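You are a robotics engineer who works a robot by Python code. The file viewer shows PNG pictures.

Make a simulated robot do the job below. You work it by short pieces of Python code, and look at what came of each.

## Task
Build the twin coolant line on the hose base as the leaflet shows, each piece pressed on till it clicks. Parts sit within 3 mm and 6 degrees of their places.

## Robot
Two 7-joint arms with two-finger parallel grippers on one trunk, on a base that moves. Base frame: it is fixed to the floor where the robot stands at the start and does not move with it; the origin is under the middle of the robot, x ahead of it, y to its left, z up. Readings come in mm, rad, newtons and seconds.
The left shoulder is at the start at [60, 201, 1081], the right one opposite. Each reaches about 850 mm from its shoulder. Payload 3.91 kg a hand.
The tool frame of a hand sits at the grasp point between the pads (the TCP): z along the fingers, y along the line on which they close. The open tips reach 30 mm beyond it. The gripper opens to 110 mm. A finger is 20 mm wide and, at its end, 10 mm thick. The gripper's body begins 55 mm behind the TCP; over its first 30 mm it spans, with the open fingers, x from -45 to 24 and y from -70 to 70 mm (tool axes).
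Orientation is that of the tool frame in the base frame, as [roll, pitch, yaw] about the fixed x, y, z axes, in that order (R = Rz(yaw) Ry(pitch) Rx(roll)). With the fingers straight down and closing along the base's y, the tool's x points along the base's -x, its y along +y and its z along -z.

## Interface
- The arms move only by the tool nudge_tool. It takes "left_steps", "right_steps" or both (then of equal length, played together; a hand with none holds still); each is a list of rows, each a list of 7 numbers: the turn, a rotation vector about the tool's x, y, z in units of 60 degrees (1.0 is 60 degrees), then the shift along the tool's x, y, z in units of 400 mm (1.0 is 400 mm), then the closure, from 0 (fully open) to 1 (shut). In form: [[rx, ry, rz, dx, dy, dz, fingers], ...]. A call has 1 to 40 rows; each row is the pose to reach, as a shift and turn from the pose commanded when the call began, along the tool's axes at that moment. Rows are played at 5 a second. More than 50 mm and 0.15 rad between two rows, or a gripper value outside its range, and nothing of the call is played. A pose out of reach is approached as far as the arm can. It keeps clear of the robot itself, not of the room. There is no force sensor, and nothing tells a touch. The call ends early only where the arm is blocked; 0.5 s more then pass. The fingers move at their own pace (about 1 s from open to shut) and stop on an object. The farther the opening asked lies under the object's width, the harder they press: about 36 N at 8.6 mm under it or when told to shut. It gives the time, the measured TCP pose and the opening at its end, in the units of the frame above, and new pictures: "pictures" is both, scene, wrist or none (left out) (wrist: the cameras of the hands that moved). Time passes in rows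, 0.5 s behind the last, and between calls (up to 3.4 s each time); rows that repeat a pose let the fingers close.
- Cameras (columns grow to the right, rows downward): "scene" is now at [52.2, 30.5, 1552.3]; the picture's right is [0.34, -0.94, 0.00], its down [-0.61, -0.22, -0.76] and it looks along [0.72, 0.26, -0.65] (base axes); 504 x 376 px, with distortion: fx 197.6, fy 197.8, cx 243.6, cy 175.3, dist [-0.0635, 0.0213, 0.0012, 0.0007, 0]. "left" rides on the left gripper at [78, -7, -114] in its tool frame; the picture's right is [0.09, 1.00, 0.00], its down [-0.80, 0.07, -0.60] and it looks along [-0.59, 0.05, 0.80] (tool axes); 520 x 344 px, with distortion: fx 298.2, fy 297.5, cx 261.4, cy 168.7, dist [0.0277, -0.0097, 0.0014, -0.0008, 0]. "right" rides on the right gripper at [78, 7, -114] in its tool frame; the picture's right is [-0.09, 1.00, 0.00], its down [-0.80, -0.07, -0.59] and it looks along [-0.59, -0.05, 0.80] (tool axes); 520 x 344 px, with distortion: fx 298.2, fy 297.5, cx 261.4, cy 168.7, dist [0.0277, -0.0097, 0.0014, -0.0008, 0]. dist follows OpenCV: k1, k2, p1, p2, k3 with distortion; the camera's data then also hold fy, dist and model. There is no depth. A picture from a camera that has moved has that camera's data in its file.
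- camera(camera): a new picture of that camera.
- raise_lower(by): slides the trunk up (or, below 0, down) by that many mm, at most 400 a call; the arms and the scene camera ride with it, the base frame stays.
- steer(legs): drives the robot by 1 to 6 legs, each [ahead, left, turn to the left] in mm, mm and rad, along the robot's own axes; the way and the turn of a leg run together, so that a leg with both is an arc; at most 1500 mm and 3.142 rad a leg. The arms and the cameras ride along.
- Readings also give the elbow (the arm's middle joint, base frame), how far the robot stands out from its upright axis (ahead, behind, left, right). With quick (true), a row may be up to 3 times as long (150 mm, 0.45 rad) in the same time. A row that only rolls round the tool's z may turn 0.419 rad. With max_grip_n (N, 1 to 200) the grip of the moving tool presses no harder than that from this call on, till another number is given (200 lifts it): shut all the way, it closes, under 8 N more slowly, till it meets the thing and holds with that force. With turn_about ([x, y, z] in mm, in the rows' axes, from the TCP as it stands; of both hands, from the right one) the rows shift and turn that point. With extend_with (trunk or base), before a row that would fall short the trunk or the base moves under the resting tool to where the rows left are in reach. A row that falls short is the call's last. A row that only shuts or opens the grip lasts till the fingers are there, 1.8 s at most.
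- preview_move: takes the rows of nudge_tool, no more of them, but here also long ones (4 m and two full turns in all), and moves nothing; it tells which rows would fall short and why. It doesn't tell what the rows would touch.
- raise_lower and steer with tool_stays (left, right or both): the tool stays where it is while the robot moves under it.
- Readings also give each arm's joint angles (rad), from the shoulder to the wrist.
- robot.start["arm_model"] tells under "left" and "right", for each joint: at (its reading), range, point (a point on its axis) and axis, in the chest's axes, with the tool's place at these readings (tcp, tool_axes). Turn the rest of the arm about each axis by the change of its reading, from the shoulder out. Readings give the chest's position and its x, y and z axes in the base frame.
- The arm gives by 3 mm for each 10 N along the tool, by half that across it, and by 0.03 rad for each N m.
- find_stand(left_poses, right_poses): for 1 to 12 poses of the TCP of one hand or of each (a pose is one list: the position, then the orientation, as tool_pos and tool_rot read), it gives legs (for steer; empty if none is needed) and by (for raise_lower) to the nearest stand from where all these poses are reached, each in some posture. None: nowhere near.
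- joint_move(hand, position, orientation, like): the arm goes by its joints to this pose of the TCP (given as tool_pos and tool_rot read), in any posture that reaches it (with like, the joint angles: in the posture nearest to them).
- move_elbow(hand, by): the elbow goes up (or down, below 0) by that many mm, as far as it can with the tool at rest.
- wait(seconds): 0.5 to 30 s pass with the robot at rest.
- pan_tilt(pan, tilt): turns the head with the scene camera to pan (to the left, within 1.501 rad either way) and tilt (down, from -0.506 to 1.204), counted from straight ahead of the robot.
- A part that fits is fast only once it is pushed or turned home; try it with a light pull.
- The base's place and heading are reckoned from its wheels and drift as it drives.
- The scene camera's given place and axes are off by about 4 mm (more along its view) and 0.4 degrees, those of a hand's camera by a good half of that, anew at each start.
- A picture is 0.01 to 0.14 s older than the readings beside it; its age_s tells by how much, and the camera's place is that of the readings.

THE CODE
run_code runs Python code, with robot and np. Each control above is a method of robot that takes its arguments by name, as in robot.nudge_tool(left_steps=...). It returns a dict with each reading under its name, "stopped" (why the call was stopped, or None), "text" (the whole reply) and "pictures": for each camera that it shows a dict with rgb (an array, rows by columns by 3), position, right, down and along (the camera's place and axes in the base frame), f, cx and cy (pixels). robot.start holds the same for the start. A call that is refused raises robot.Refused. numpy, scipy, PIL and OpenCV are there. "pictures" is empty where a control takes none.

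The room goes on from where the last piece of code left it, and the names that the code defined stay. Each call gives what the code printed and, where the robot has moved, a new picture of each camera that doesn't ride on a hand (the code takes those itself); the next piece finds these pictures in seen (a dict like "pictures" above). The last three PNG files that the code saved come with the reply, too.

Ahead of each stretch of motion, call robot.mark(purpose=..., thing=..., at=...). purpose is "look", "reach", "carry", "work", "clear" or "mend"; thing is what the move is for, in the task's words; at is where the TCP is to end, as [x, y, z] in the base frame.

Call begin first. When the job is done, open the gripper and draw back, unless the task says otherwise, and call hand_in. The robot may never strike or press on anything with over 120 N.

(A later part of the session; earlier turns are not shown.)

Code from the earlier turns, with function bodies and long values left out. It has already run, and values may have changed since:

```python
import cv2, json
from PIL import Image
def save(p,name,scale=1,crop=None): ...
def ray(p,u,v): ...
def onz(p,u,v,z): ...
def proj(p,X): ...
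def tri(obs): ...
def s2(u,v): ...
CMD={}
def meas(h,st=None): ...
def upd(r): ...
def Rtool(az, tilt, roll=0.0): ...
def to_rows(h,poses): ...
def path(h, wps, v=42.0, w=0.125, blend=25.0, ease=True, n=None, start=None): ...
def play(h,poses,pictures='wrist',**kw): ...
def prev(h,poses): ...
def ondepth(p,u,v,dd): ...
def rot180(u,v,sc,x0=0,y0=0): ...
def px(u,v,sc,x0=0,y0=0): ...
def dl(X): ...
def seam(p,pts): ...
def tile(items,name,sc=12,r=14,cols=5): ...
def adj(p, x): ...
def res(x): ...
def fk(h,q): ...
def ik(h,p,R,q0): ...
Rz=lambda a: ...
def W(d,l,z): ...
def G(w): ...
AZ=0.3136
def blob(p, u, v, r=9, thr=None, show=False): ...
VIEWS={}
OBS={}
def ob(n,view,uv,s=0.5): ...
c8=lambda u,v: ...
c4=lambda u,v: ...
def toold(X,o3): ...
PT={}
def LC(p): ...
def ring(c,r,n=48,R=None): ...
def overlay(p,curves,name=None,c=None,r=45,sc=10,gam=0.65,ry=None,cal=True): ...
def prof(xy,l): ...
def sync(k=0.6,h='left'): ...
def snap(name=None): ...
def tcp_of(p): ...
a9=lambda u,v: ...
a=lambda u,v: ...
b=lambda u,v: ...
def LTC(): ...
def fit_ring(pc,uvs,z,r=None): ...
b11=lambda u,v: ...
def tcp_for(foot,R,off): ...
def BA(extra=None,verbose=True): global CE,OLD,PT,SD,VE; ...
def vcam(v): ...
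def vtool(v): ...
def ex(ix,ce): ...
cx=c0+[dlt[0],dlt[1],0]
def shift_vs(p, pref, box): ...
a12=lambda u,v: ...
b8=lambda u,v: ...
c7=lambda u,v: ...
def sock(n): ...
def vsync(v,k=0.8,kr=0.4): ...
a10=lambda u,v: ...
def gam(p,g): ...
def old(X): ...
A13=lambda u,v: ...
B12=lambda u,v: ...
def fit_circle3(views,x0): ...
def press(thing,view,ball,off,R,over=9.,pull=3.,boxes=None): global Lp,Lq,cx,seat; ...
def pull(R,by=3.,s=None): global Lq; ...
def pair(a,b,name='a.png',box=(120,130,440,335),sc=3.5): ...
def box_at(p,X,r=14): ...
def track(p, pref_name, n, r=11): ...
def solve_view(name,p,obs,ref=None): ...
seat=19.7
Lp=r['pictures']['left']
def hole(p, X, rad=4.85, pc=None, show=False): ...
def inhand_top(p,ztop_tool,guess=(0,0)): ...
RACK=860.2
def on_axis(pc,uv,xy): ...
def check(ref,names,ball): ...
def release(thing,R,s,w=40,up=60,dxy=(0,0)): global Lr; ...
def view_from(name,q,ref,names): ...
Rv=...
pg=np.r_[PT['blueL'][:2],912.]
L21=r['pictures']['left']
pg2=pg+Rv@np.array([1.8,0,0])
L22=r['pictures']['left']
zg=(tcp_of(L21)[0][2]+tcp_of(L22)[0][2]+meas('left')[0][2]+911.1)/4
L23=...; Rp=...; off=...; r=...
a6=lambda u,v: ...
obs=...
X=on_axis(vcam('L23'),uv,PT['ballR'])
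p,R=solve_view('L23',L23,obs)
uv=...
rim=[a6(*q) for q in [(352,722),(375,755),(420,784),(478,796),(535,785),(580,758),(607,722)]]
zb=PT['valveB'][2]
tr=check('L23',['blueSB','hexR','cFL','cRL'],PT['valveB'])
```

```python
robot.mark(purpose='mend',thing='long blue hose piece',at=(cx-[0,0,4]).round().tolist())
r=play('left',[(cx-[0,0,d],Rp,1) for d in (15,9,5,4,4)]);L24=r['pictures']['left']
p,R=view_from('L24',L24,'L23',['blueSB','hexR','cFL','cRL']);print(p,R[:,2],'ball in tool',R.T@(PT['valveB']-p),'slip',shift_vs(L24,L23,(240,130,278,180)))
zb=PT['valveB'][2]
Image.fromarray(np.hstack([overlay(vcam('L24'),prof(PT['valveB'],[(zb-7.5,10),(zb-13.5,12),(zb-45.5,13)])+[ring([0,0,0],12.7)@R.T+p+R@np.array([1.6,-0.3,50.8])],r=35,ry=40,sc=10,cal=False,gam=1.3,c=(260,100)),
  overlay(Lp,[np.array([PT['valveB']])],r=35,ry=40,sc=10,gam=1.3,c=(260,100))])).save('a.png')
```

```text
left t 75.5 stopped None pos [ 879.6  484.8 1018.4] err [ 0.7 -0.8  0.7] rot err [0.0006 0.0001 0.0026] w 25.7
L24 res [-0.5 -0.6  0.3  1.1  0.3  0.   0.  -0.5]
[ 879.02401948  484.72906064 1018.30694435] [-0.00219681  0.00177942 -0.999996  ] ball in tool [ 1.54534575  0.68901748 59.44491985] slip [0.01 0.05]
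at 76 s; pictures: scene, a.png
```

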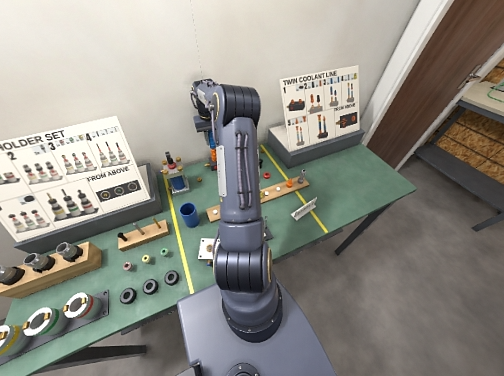

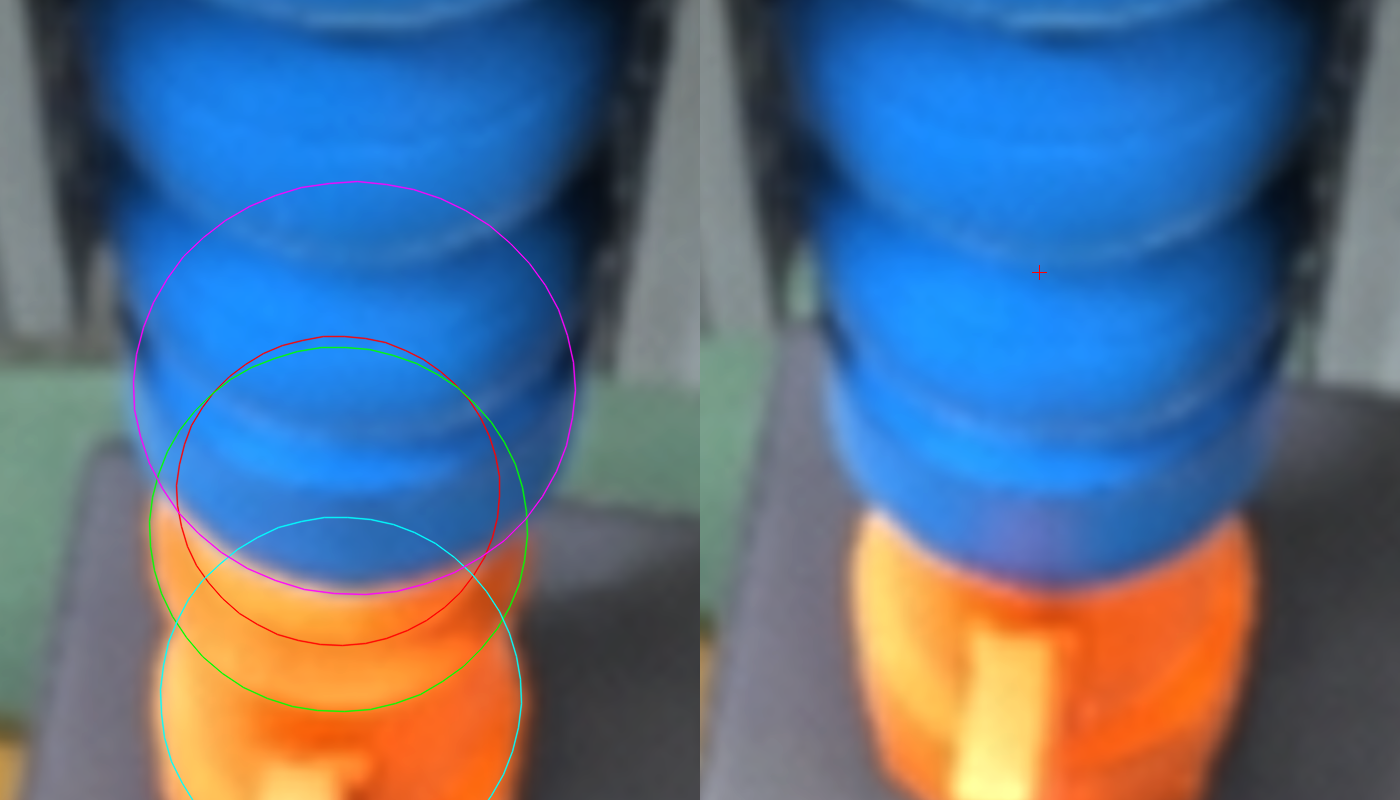

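```python
INS=13.0
tr=press('long blue hose piece','L24',PT['valveB'],np.array([1.3,-0.2,50.8]),Rp,over=14.5)
tr=check('L23',['blueSB','hexR','cFL'],PT['valveB'])-(vtool('L23')[0][2]-vtool('L24')[0][2]);print(tr)
print('slip',shift_vs(Lp,L23,(240,130,278,180)))
if abs(tr-seat)<2.5:
    pull(Rp,4.,tr)
    print('blueS',shift_vs(Lq,Lp,box_at(Lp,PT['blueSB'])),'hex',shift_vs(Lq,Lp,box_at(Lp,PT['hexR'],9)),'piece',shift_vs(Lq,Lp,(240,130,278,180)))
    pair(Lp,Lq,box=(160,135,480,340))
else: pair(L23,Lp,box=(160,135,480,340))
```

```text
trim [-0.45  0.83 -8.64] seat 21.6
left t 77.6 stopped None pos [875.9 485.9 997.1] err [-2.5 -0.5 15.6] rot err [-0.0007 -0.0043  0.0026] w 25.7
travel 22.0 expected 21.6
tmp res [-1.  -0.2  1.2  0.5  0.1 -0.3]
pressed [877.7 485.2 996.5] travel 24.23 ball in tool [4.600e-01 1.000e-02 3.761e+01]
21.833932477971985
slip [-0.07  0.08]
left t 78.7 stopped None pos [878.1 485.  996.5] err [-0.3 -1.4 -3.4] rot err [0.0027 0.0088 0.0026] w 25.7
blueS [ 0.16 -1.56] hex [-0.11  0.11] piece [0.18 0.11]
at 79 s; pictures: scene, a.png
```

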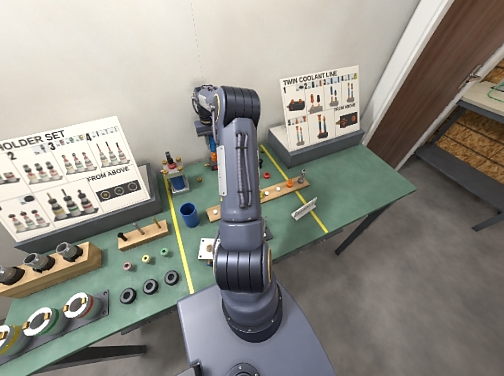

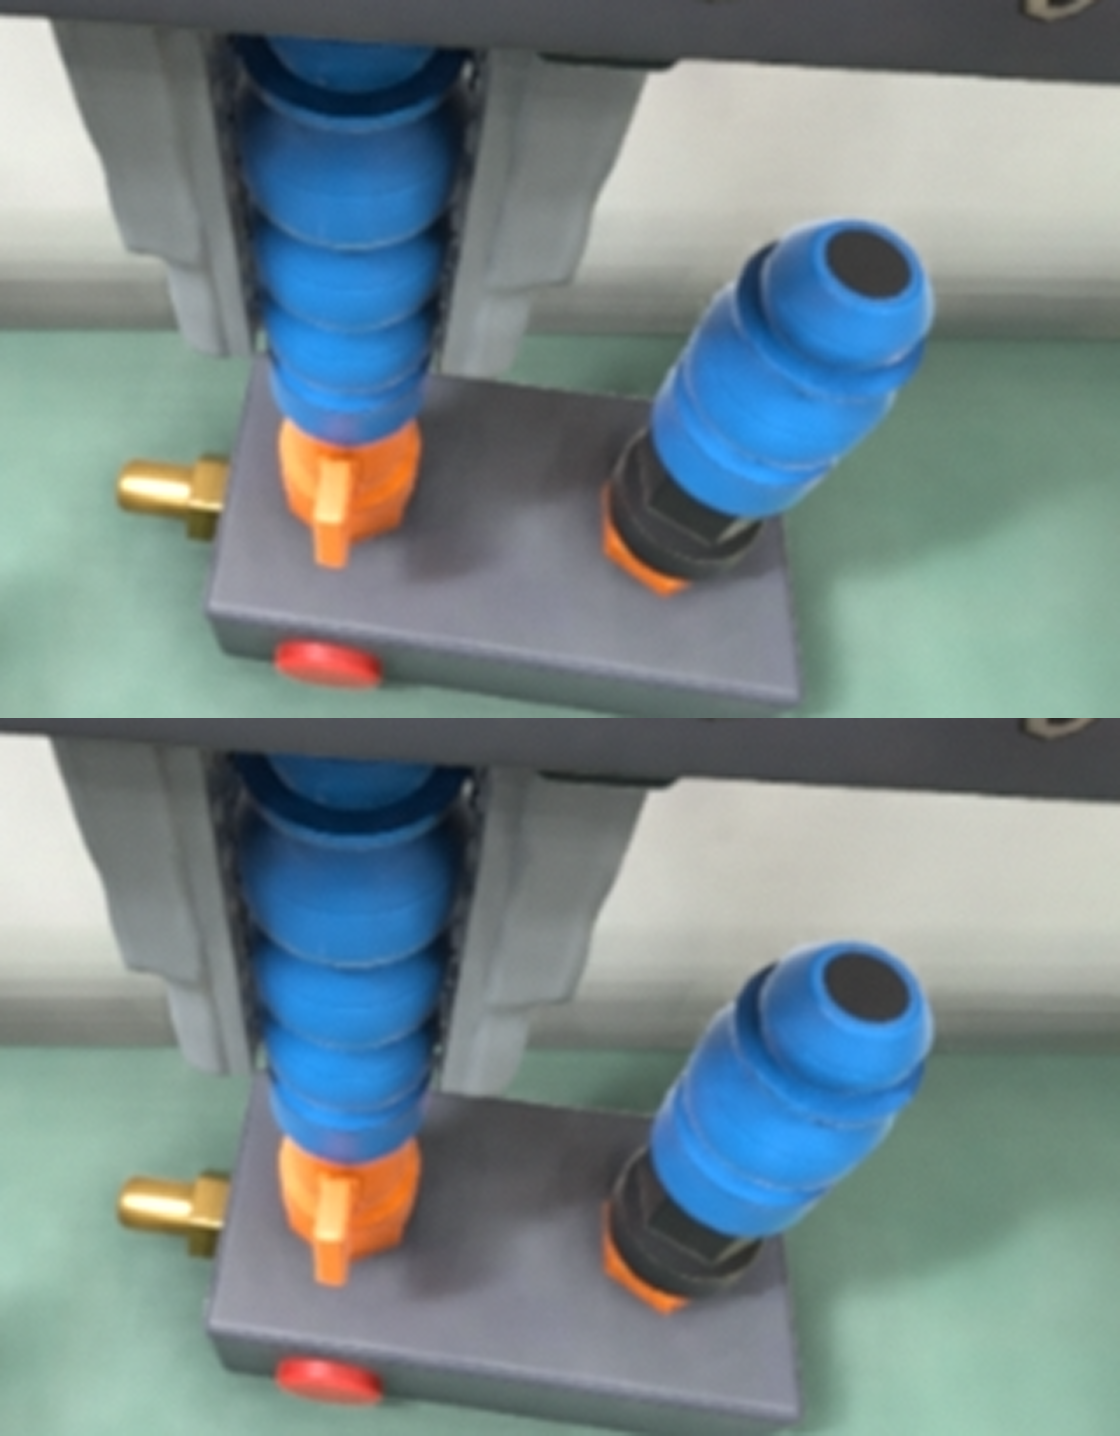

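```python
pn=release('long blue hose piece',Rp,tr,up=88)
PT['blueLB']=np.r_[PT['ballL'][:2],1040.7]
pv=PT['grey'];Rv=Rtool(AZ,0)
robot.mark(purpose='reach',thing='grey hose piece',at=[*pv[:2].round().tolist(),894])
ps=path('left',[(pn+[0,0,100],Rp,G(40)),(W(900,120,1085),Rp,G(40)),(W(765,-65,1035),Rv,G(40)),(np.r_[pv[:2],988],Rv,G(40))],v=42,blend=20)
r=play('left',ps+[ps[-1]],pictures='both');L25=r['pictures']['left'];print(r['left_joint angles'])
save(L25['rgb'][::-1,::-1],'l.png',3)
```

```text
left t 79.7 stopped None pos [879.2 485.1 994.4] err [ 0.8 -1.3 -1.5] rot err [-0.0004 -0.0001  0.0006] w 40.3
left t 83.1 stopped None pos [723.3 115.4 988.8] err [-1.2 -2.2  0.8] rot err [ 0.0016  0.0036 -0.007 ] w 40.3
[0.19, 0.511, -0.476, 1.422, -0.068, 1.059, 1.014]
at 83 s; pictures: scene, l.png
```

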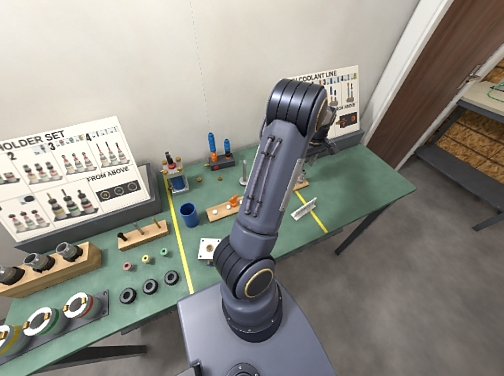

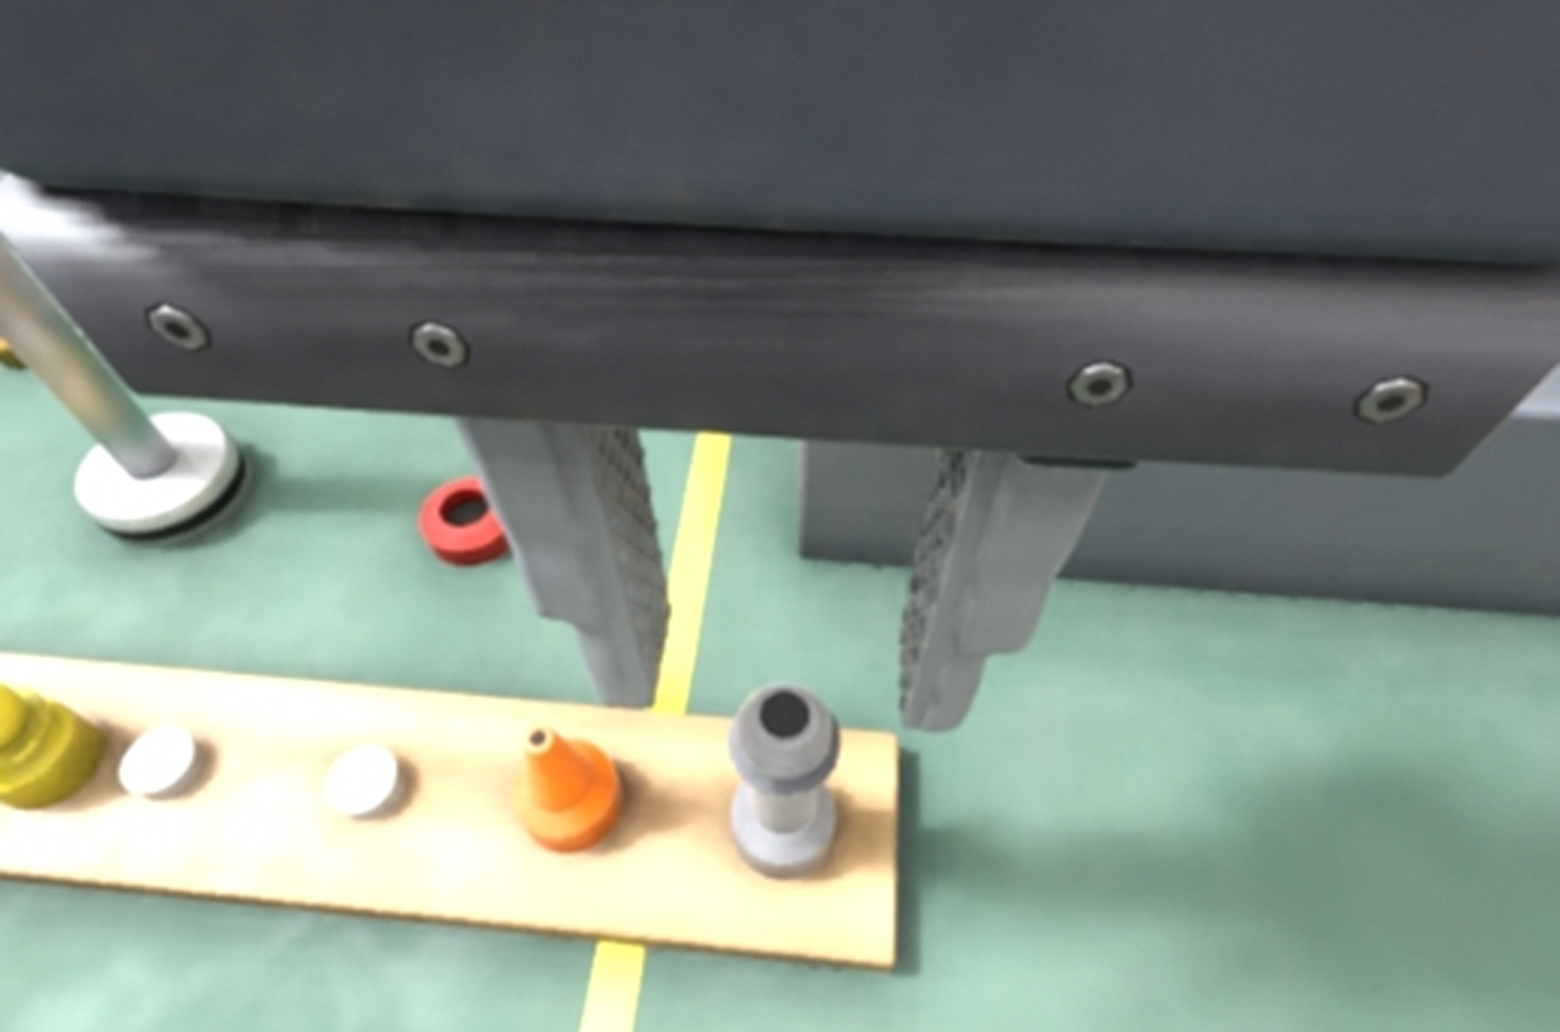

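```python
for n in ('L24',): VIEWS.pop(n,None)
VIEWS['L25']=(L25,1,0)
ob('grey','L25',hole(L25,PT['grey']+[-0,-2,0]),.3);ob('rnd','L25',rot180(538,738,3),.4);ob('rackFR','L25',rot180(893,965,3),.7);ob('ring','L25',rot180(466,508,3),.9)
keep={k:PT[k].copy() for k in ('ballR','ballL')}
BA(ex,['grey','rnd','rackFR','yellow','ballR','ballL'])
for k,b_ in (('blackB','ballR'),('blueSB','ballR'),('valveB','ballL'),('blueLB','ballL')): PT[k]=PT[k]+PT[b_]-keep[b_]
zt=PT['grey'][2]
Image.fromarray(np.hstack([overlay(vcam('L25'),prof(PT['grey'],[(zt,4.8),(zt-13.5,12),(860.2,12.7),(872.5,13)]),r=35,ry=45,sc=10,cal=False,gam=1),overlay(vcam('L25'),prof(PT['rnd'],[(PT['rnd'][2],3),(860.2,12.7),(872.5,13)]),r=35,ry=45,sc=10,cal=False,gam=1)])).save('b.png')
vsync('L25',0.5,0.3)
pg=np.r_[PT['grey'][:2],894.3]
r=play('left',path('left',[(np.r_[pg[:2],955],Rv,G(38)),(pg,Rv,G(38))],v=24,blend=8)+[(pg,Rv,G(38))]);L26=r['pictures']['left']
Image.fromarray(overlay(L26,prof(PT['grey'],[(zt-13.5,12),(860.2,12.7),(872.5,13)]),r=80,ry=75,sc=7,gam=.8)).save('a.png')
print(Rv.T@(pg-tcp_of(L26)[0]),Rv.T@(pg-meas('left')[0]))
```

```text
hole [257.88 105.07] moved [0.6 3.3] scale 0.994 rms 0.23
cost 55.1 left mount [-1.0000e-03  4.0000e-04  7.0000e-04  6.3420e-01  1.3132e+00  5.9946e+00] sd [0.0017 0.0016 0.0015 0.4584 0.5431 0.886 ]
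grey [ 727.8 -106.9  932.6] [0.8 0.6 1.4]
rnd [729.5 -50.8 905.6] [0.7 0.5 1.6]
rackFR [ 698.7 -136.2  860.5] [0.9 0.9 2.1]
yellow [729.2  93.7 894.8] [0.4 0.4 1.1]
ballR [973.7 135.8 911.2] [0.7 0.5 1.3]
ballL [982.2 199.7 911.2] [0.6 0.6 1.3]
left t 84.6 stopped None pos [725.5 116.3 894.5] err [-0.8 -0.3  0.2] rot err [ 0.0043 -0.0017  0.002 ] w 37.6
[ 0.31690224  0.30026749 -0.57866724] [-0.8963813   0.03316895  0.2       ]
at 85 s; pictures: scene, b.png, a.png
```

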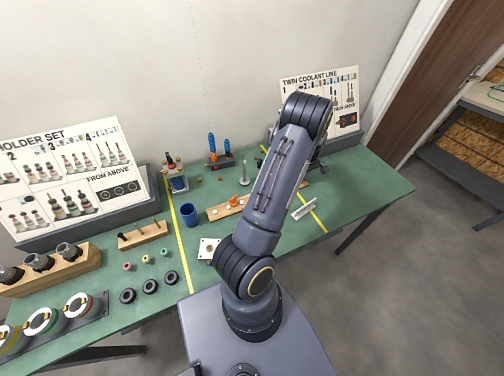

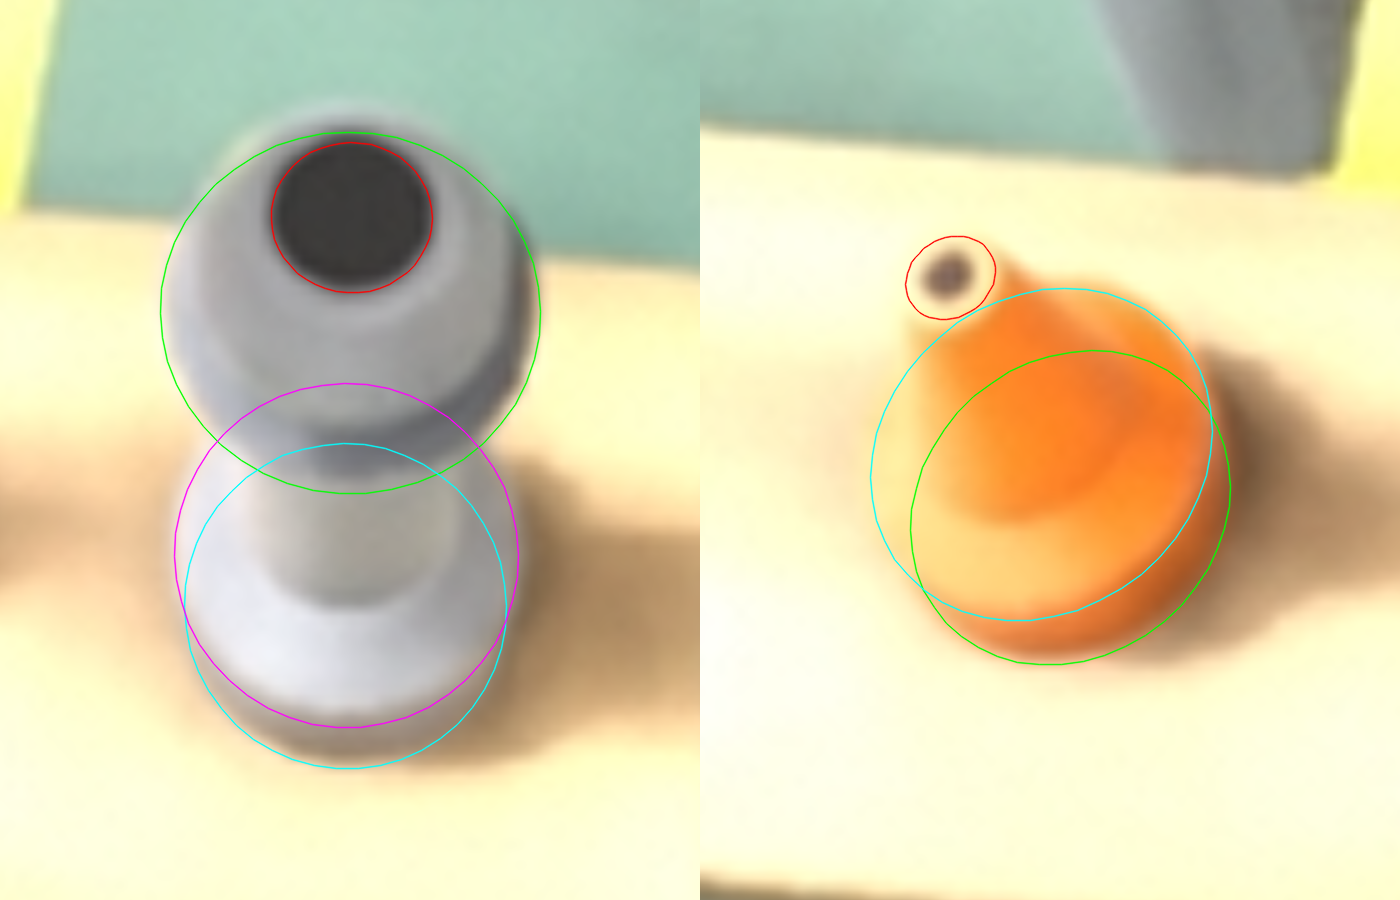

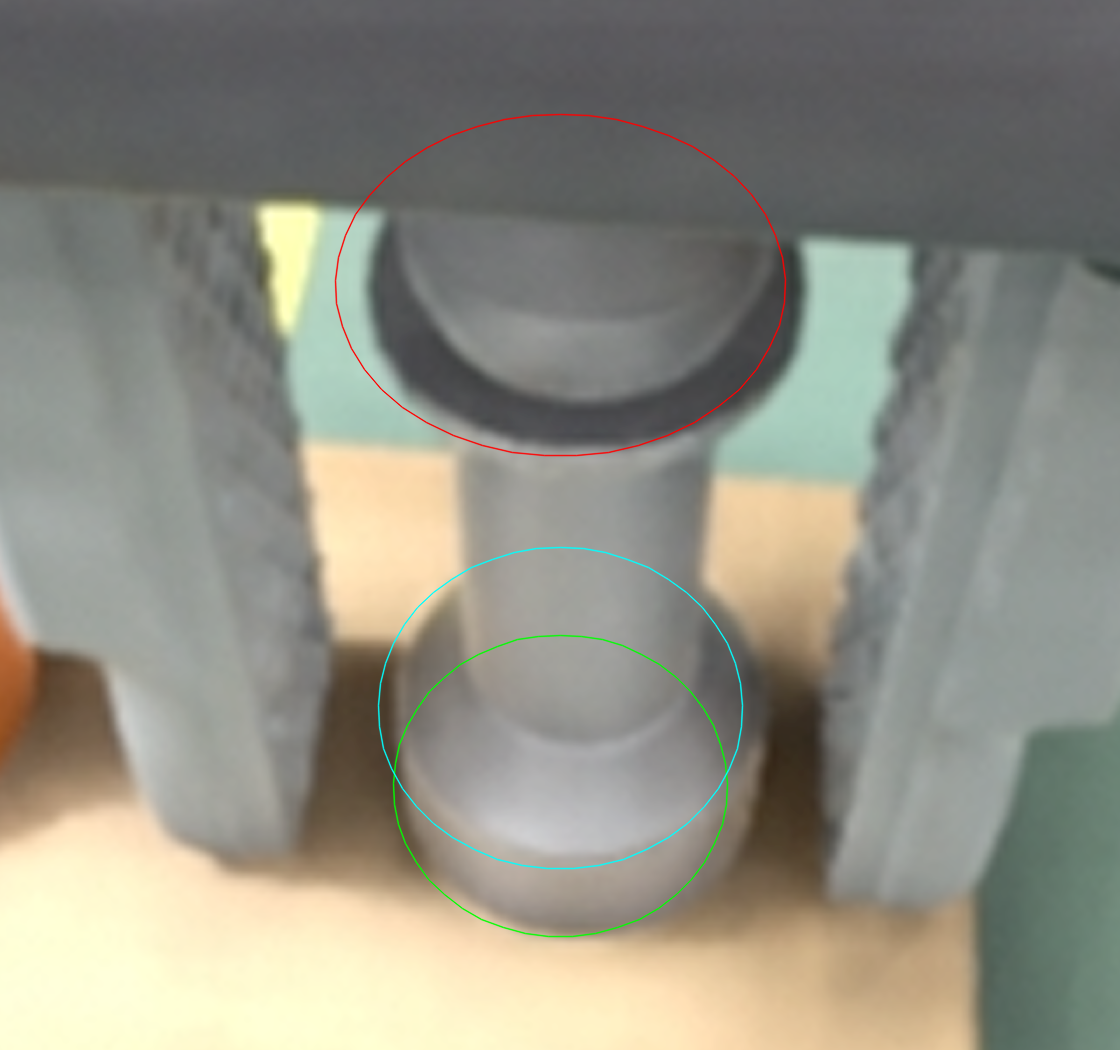

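```python
pg2=pg+Rv@np.array([0,-0.8,0])
r=play('left',[(pg2,Rv,G(37.6)),(pg2,Rv,1.0),(pg2,Rv,1.0)]);L27=r['pictures']['left']
zg=(tcp_of(L26)[0][2]+tcp_of(L27)[0][2]+meas('left')[0][2]+894.5)/4
if 20<r['left_gripper_width']<29:
    sync(0.3)
    Rp=Rtool(0.22,0)
    off=np.array([-0.3,-0.4,zg-RACK]);print(off)
    tB=tcp_for(PT['blueSB']+[0,0,12],Rp,off)
    robot.mark(purpose='carry',thing='grey hose piece',at=(tB-[0,0,24]).round().tolist())
    ps=path('left',[(pg2+[0,0,70],Rv,1),(W(790,-40,1045),Rv,1),(W(915,90,1080),Rp,1),(tB+[0,0,36],Rp,1),(tB,Rp,1)],v=38,blend=18)
    r=play('left',ps+[ps[-1]],pictures='both');L28=r['pictures']['left'];print(r['left_joint angles'])
    save(L28['rgb'][::-1,::-1],'l.png',6,(70,130,330,344))
```

```text
left t 85.9 stopped None pos [726.3 115.5 894.9] err [-0.3 -0.3  0.6] rot err [0.0037 0.0002 0.002 ] w 25.2
[-0.3        -0.4        33.84115424]
left t 89.3 stopped None pos [ 887.9  422.2 1039.3] err [ 0.3 -0.  -0.5] rot err [0.0045 0.001  0.0046] w 25.2
[0.925, 0.494, -0.559, 1.023, 0.192, 1.34, 0.099]
at 89 s; pictures: scene, l.png
```

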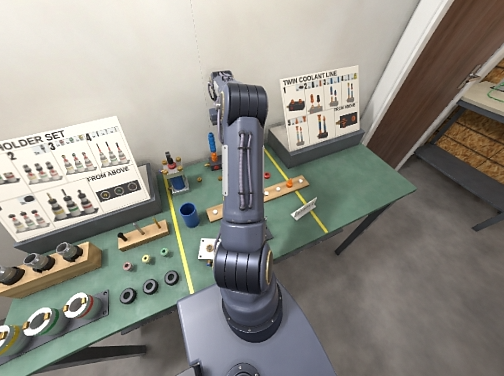

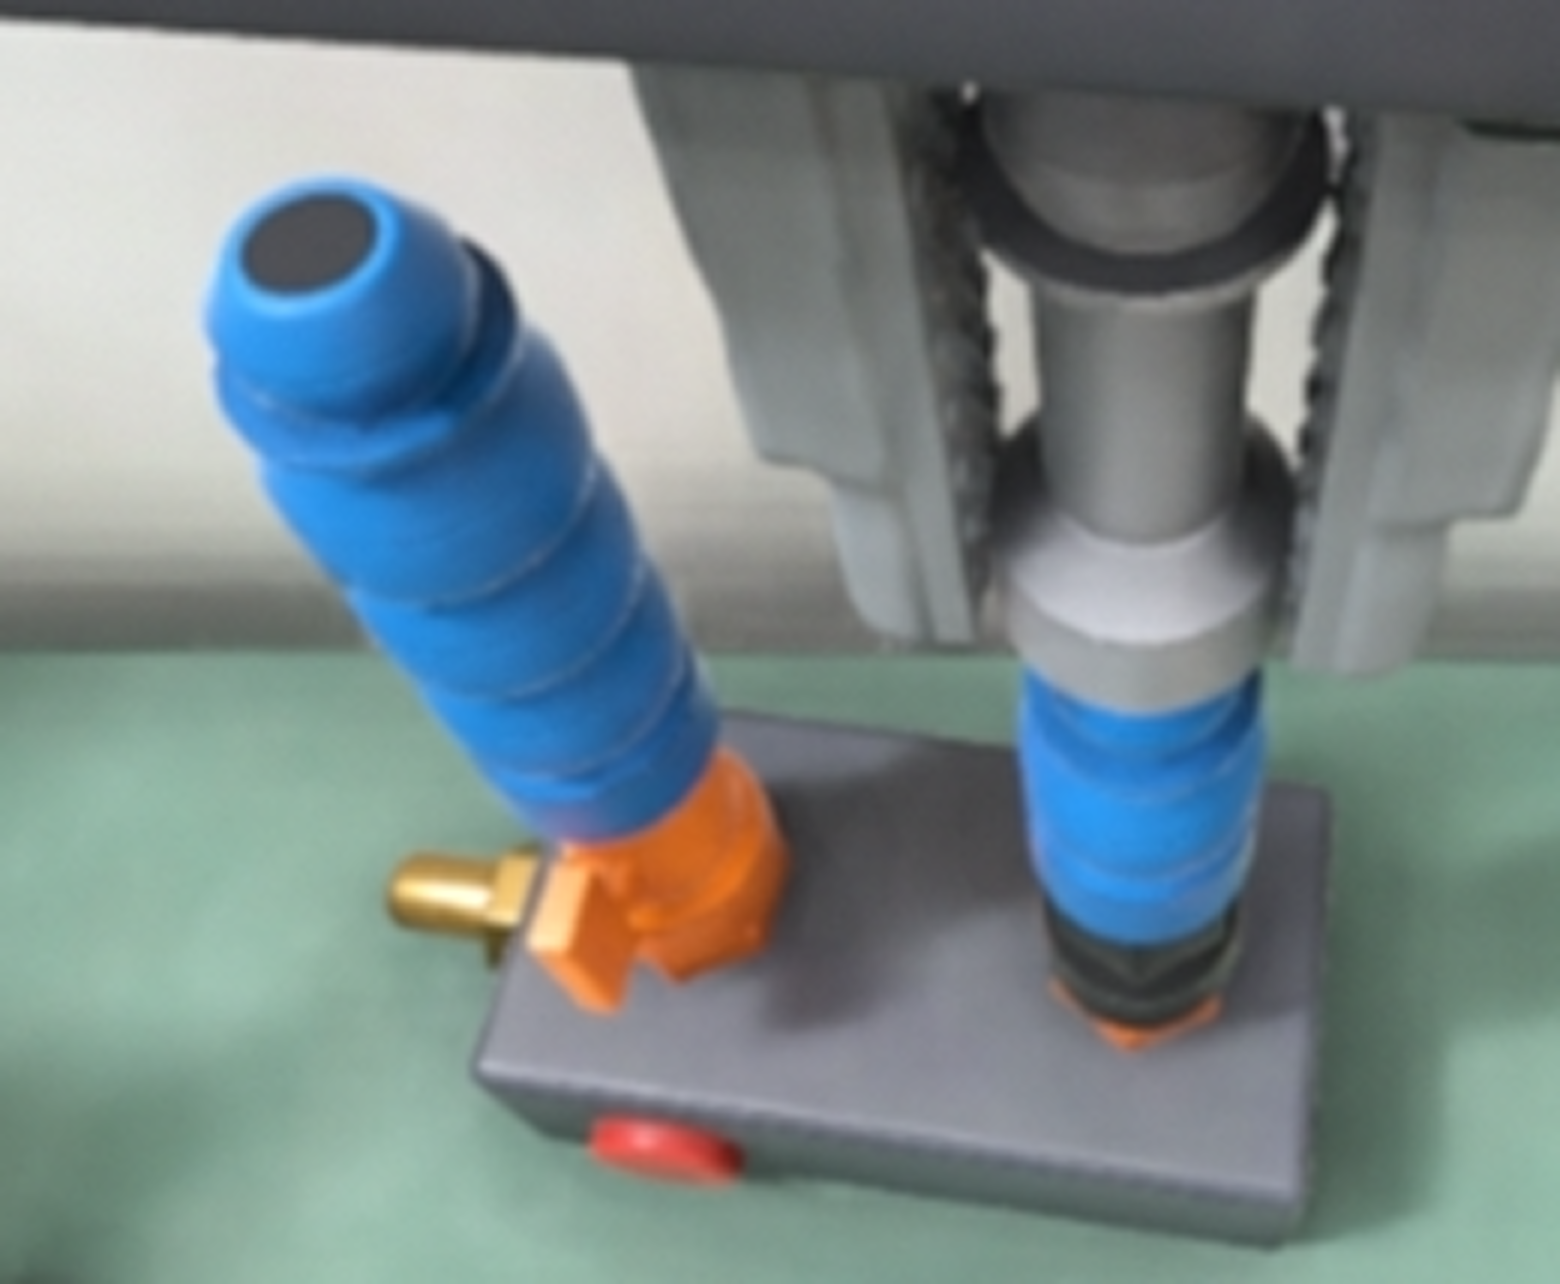

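```python
a6=lambda u,v:rot180(u,v,6,70,130)
obs={n:np.array(a6(*uv)) for n,uv in dict(hexR=(1128,1052),hexL=(678,984),cFL=(470,1073),cFR=(1306,1204),cRR=(1334,790),cFRb=(1284,1250),cFLb=(542,1135)).items()}
p,R=solve_view('L28',L28,obs);print(p,meas('left')[0],R[:,2])
uv=hole(L28,PT['blueLB'],pc=vcam('L28'));X=on_axis(vcam('L28'),uv,PT['ballL']);print('blueL top',X-PT['ballL'],PT['blueLB']-PT['ballL'])
obs['blueLB']=uv
p,R=solve_view('L28',L28,obs);print(p)
for n,uv in obs.items(): OBS.setdefault(n,[]).append(('L28',*uv,.8))
rim=[a6(*q) for q in [(1012,640),(1040,678),(1085,706),(1140,715),(1195,705),(1240,677),(1268,640)]]
sh=[a6(*q) for q in [(1012,580),(1045,614),(1090,636),(1140,643),(1195,634),(1240,610),(1272,575)]]
print(fit_ring(LTC(),rim,off[2]),fit_ring(LTC(),rim,off[2],12.65),fit_ring(LTC(),sh,off[2]-12.6,13))
print('ball in tool',R.T@(PT['blueSB']-p))
zb=PT['blueSB'][2]
Image.fromarray(overlay(vcam('L28'),prof(PT['blueSB'],[(zb-7.5,10),(zb-13.5,12),(zb-55.4,12.7)]),r=35,ry=40,sc=12,cal=False,gam=1.3)).save('a.png')
```

```text
L28 res [-0.5  0.1 -0.  -0.  -0.1 -0.3  0.7  0.2 -0.2 -0.3  0.1  0.3 -0.  -0.2]
[ 888.08277603  422.37454845 1039.66021897] [ 887.9  422.2 1039.3] [-4.40508902e-03  9.21748747e-04 -9.99989873e-01]
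  hole [397.91 172.77] moved [-0.6  2.4] scale 1.025 rms 0.16
blueL top [  0.62687408  -0.43813188 130.66116549] [-1.13686838e-13  0.00000000e+00  1.29451109e+02]
L28 res [-0.6  0.3  0.   0.2  0.1  0.   0.5  0.3 -0.5 -0.1 -0.1  0.3  0.2 -0.1
  0.2 -0.8]
[ 887.68468444  422.56644887 1038.98657363]
(array([ 1.14, -0.24, 12.4 ]), np.float64(0.06)) (array([ 0.83, -0.22, 13.  ]), np.float64(0.14)) (array([-0.28, -0.1 , 13.  ]), np.float64(0.18))
ball in tool [-0.25301276 -0.75509313 44.98724271]
at 89 s; pictures: a.png
```

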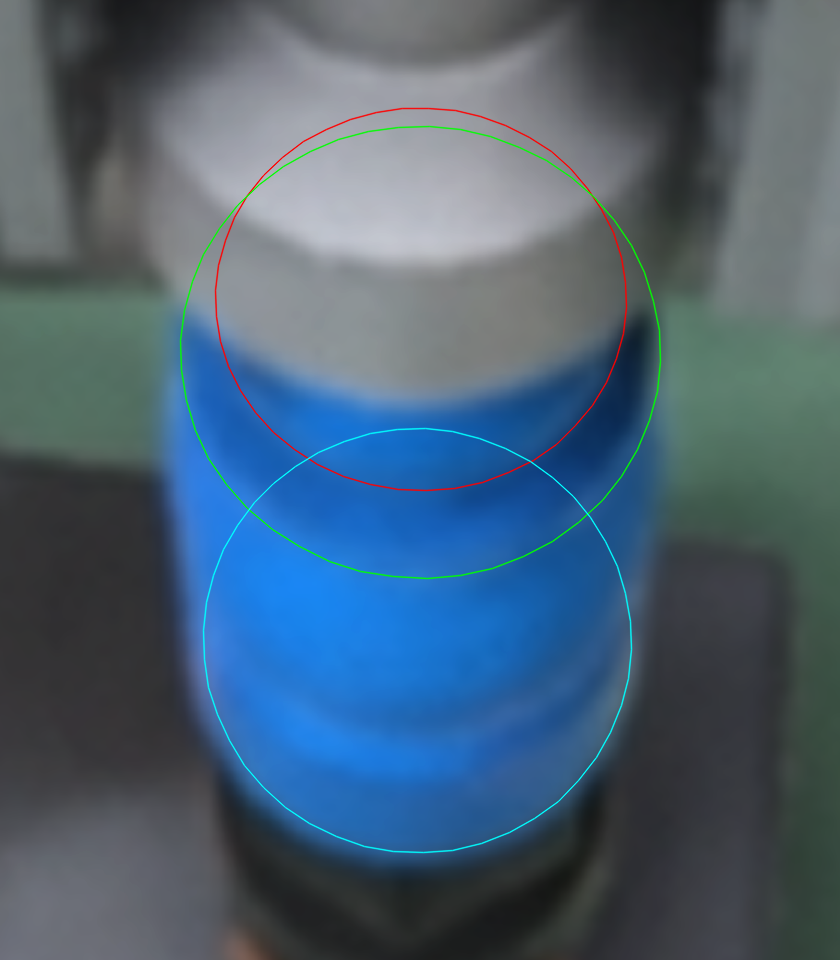

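```python
INS=12.2
PT['blueLB'][2]=PT['ballL'][2]+130.0
tr=press('grey hose piece','L28',PT['blueSB'],np.array([0.6,-0.25,33.8]),Rp,over=14)
def hands_z(q): return (tcp_of(q)[0][2]+meas('left')[0][2])/2
tr2=check('L28',['hexR','cFL','cFR','cRR'],PT['blueSB'])
tr=(tr+tr2)/2
print('slip',shift_vs(Lp,L28,(240,105,278,135)),shift_vs(Lp,L28,(240,160,278,185)))
if abs(tr-seat)<2.5:
    pull(Rp,4.5,tr)
    print('hex',shift_vs(Lq,Lp,box_at(Lp,PT['hexR'],9)),'cFL',shift_vs(Lq,Lp,box_at(Lp,PT['cFL'],9)),'piece',shift_vs(Lq,Lp,(240,105,278,135)))
    pair(Lp,Lq,box=(40,120,360,340),sc=3.2)
else: pair(L28,Lp,box=(40,120,360,340),sc=3.2)
```

```text
trim [  0.92  -0.3  -11.19] seat 23.4
left t 91.5 stopped None pos [ 888.1  422.  1014.7] err [-0.5  0.1 12.2] rot err [ 0.0033 -0.0075  0.0056] w 25.3
travel 24.8 expected 23.4
tmp res [-1.2 -0.4  0.1 -0.3  0.8  0.3  0.   0.6]
pressed [ 888.7  422.1 1013.7] travel 25.26 ball in tool [ 0.86 -0.03 19.72]
slip [-0.31  1.03] [-0.84  3.8 ]
left t 92.7 stopped None pos [ 888.4  422.2 1019. ] err [-0.2  0.3 -0.3] rot err [0.0055 0.0012 0.0046] w 25.2
hex [-0.99 -0.92] cFL [-3.08 -0.88] piece [0.07 0.11]
at 93 s; pictures: scene, a.png
```

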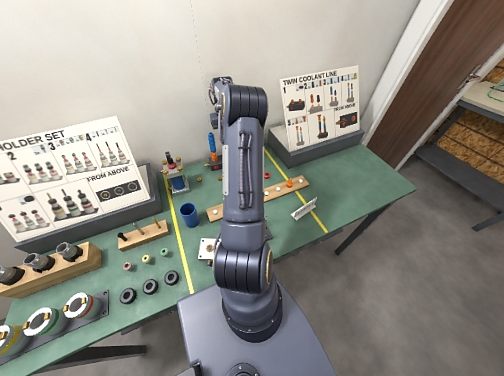

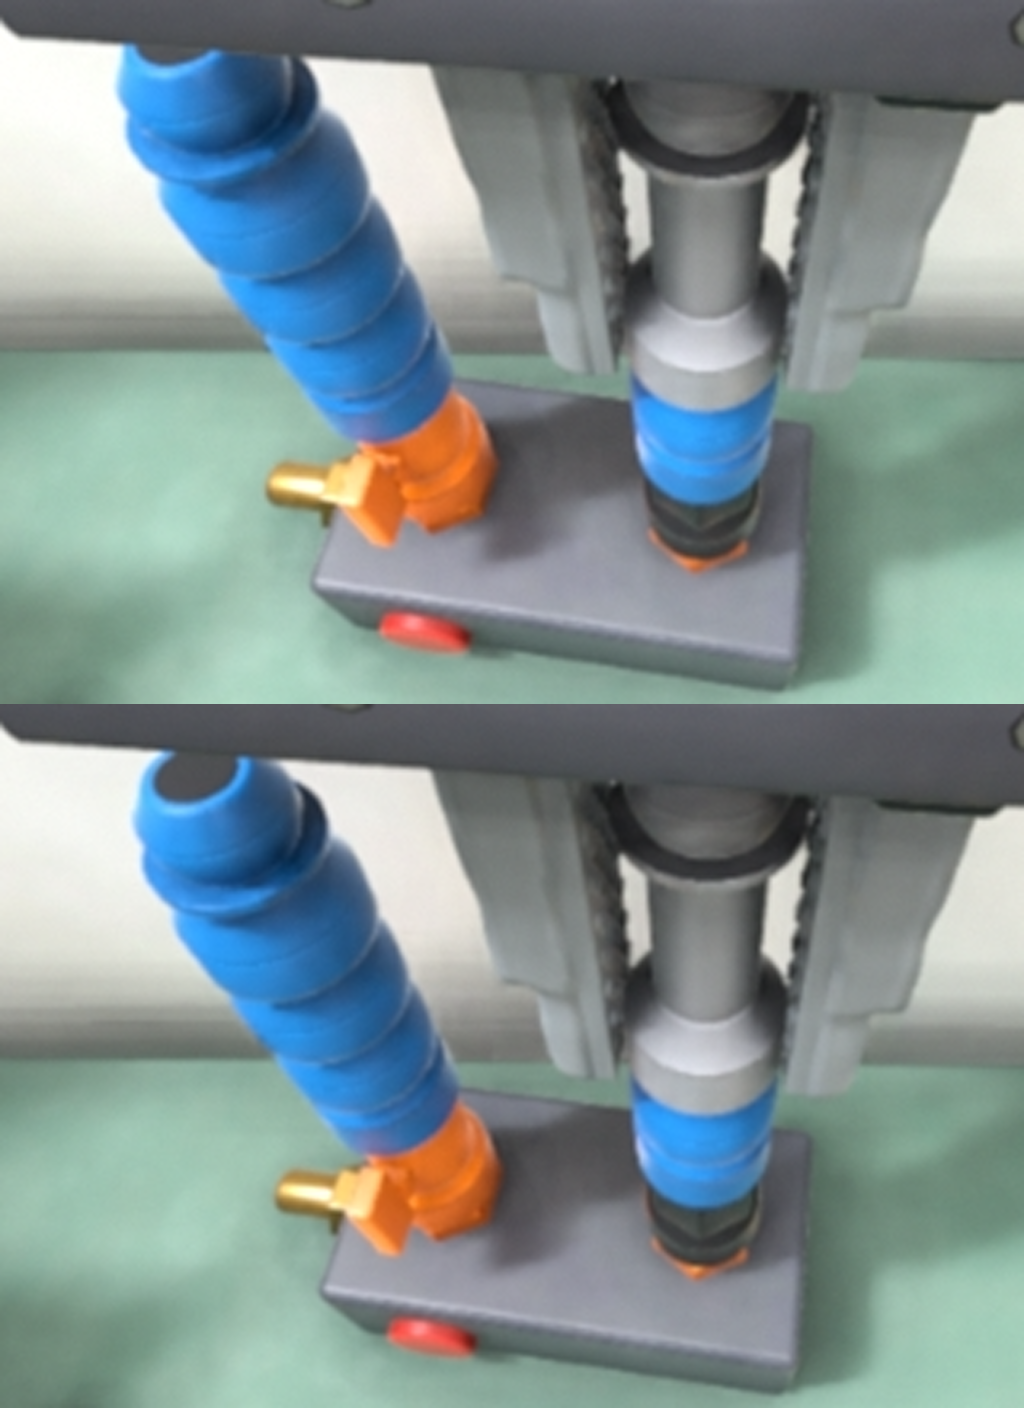

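```python
Lp5,Lq5=Lp,Lq
for nm,q in (('P5',Lp5),('Q5',Lq5)):
    obs={n:track(q,'L28',n,8) for n in ('hexL','cFL','cFR','cRR','cFRb')};p,R=solve_view(nm,q,obs);print(p,R[:,2],tcp_of(q)[0],tcp_of(q)[1][:,2])
bR=PT['ballR']
for nm,X in dict(hexR=PT['hexR'],blackfoot=bR+[-12.4,-2.7,-12],blackhex=bR+[-11.7,-3.1,6.6],bluefoot=bR+[-12.4,-2.7,26],bluebead=bR+[-12,-2.7,45]).items():
    a_,b_=proj(vcam('P5'),X)[0],proj(vcam('Q5'),X)[0];u,v=a_.round().astype(int)
    print(nm,a_.round(1),'if it stayed',(b_-a_).round(2),'seen',shift_vs(Lq5,Lp5,(u-12,v-3,u+12,v+5)))
Image.fromarray(np.hstack([cv2.resize(gam(q,.8)[210:310,225:295],None,fx=11,fy=11,interpolation=cv2.INTER_CUBIC) for q in (Lp5,Lq5)])).save('a.png')
```

```text
P5 res [ 0.1  1.3  0.2  0.9  2.5  2.3  1.7  1.6 -5.1 -6.1]
[ 887.98306011  421.08694609 1015.75467862] [ 0.00152439 -0.0011294  -0.9999982 ] [ 888.16095839  422.67052245 1013.59478822] [ 0.0040673   0.00372924 -0.99998477]
Q5 res [ -0.4   6.   -1.9   5.5   2.9  10.7   3.8   7.4  -4.4 -31. ]
[ 885.31349394  419.14626356 1022.99564058] [-0.02421739 -0.00225905 -0.99970416] [ 888.88703695  421.58865764 1018.28395763] [-0.00387185  0.00295906 -0.99998813]
hexR [263.2  45.6] if it stayed [-0.09  6.05] seen [-1.08 -0.85]
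blackfoot [262.9  50.5] if it stayed [0.03 5.69] seen [-0.55 -1.02]
blackhex [262.2  59. ] if it stayed [0.24 5.04] seen [-0.5  -1.43]
bluefoot [263.2  67.6] if it stayed [0.38 4.27] seen [-0. -0.]
bluebead [263.2  79. ] if it stayed [0.63 3.29] seen [0.  0.1]
at 93 s; pictures: a.png
```

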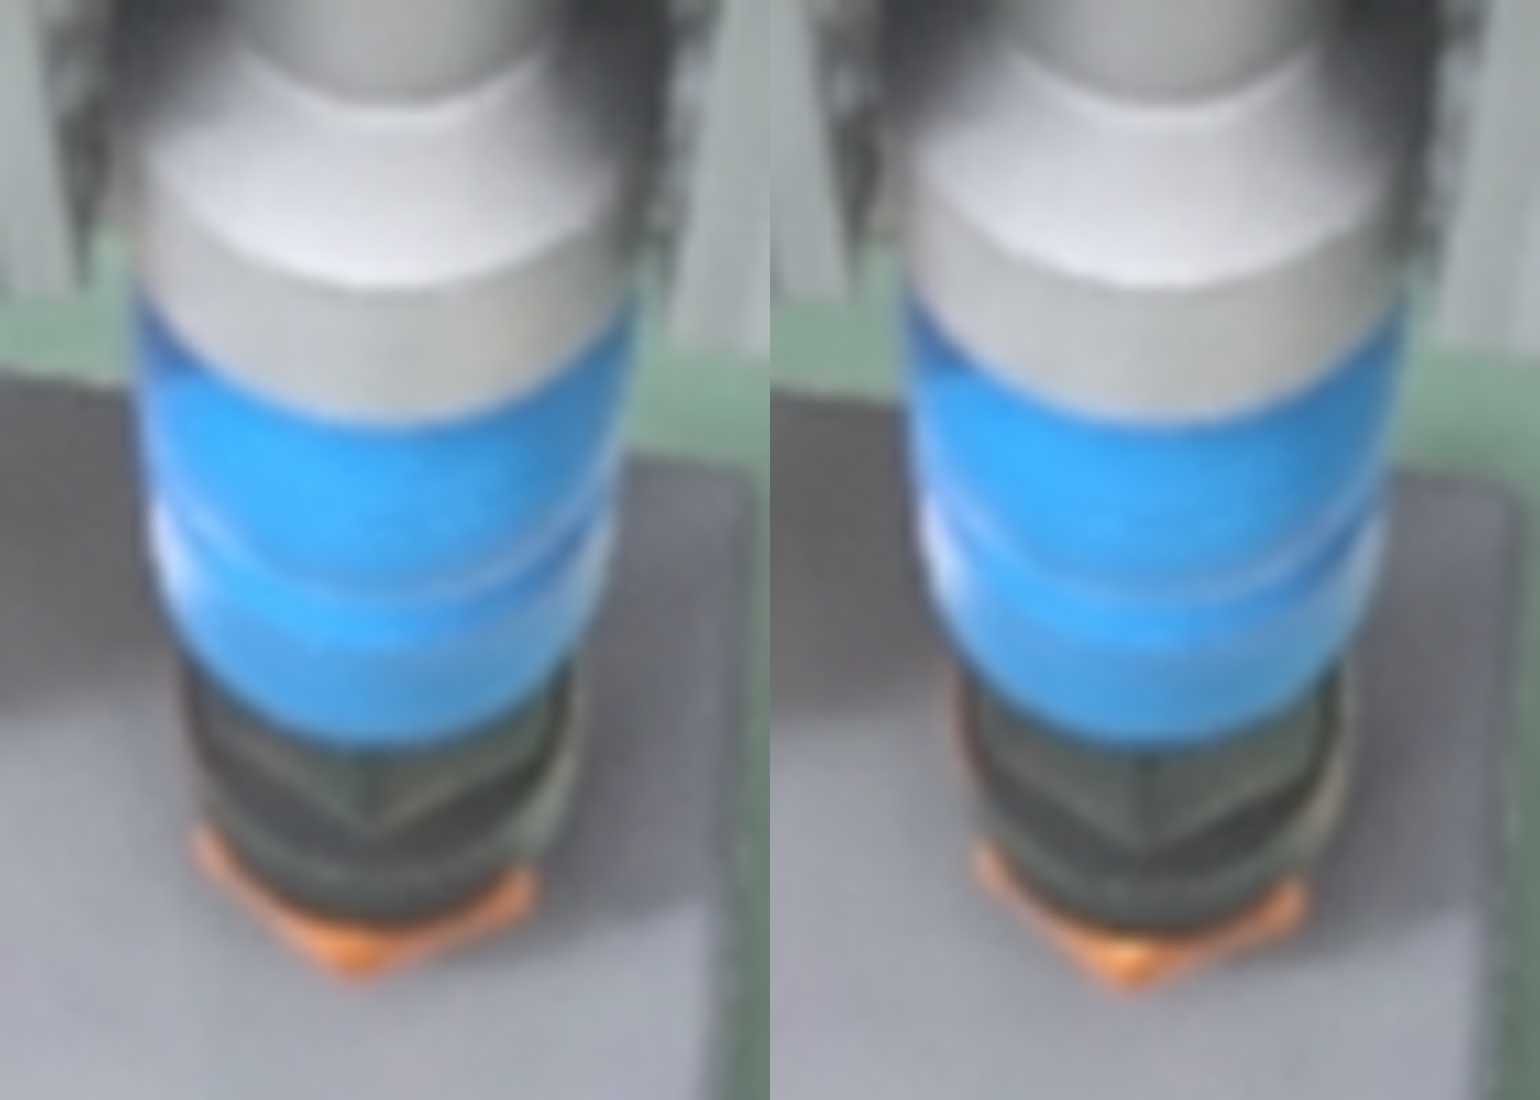

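```python
for n in ('P5','Q5'): VIEWS.pop(n,None)
c1=CMD['left'][0].copy()
robot.mark(purpose='mend',thing='short blue hose piece',at=(c1-[0,0,4.5]).round().tolist())
r=play('left',[(c1+[0,0,d],Rp,1) for d in (4,9,13,14,14)]);L29=r['pictures']['left']
obs={n:track(L29,'L28',n,8) for n in ('hexR','cFL','cFR','cRR')};obs['blueLB']=hole(L29,PT['blueLB'])
p,R=solve_view('L29',L29,obs);print(p,R[:,2],'black ball in tool',R.T@(PT['blackB']-p))
print('pair in hand',shift_vs(L29,Lq5,(251,64,275,84)))
zb=PT['blackB'][2]
Image.fromarray(overlay(vcam('L29'),prof(PT['blackB'],[(zb-7.5,10),(zb-13.5,12),(zb-50,12.7)])+[ring([0,0,0],12.7)@R.T+p+R@np.array([0.6,-0.25,76.5])],r=30,ry=40,sc=13,cal=False,gam=.7)).save('a.png')
```

```text
left t 94.0 stopped None pos [ 888.1  422.5 1033.5] err [-0.5  0.6  0.2] rot err [0.0035 0.0008 0.0046] w 25.2
  hole [403.09 180.33] moved [-1.4  1.3] scale 1.025 rms 0.15
L29 res [-1.2 -0.  -0.3  0.2  0.4  0.4  0.5  0.   0.4 -0.4]
[ 888.18759608  422.8901469  1033.18432204] [-1.90924056e-03  4.82054293e-04 -9.99998061e-01] black ball in tool [-3.41208603e-02 -1.08670082e+00  8.37151531e+01]
pair in hand [ 0.25 -0.06]
at 94 s; pictures: scene, a.png
```

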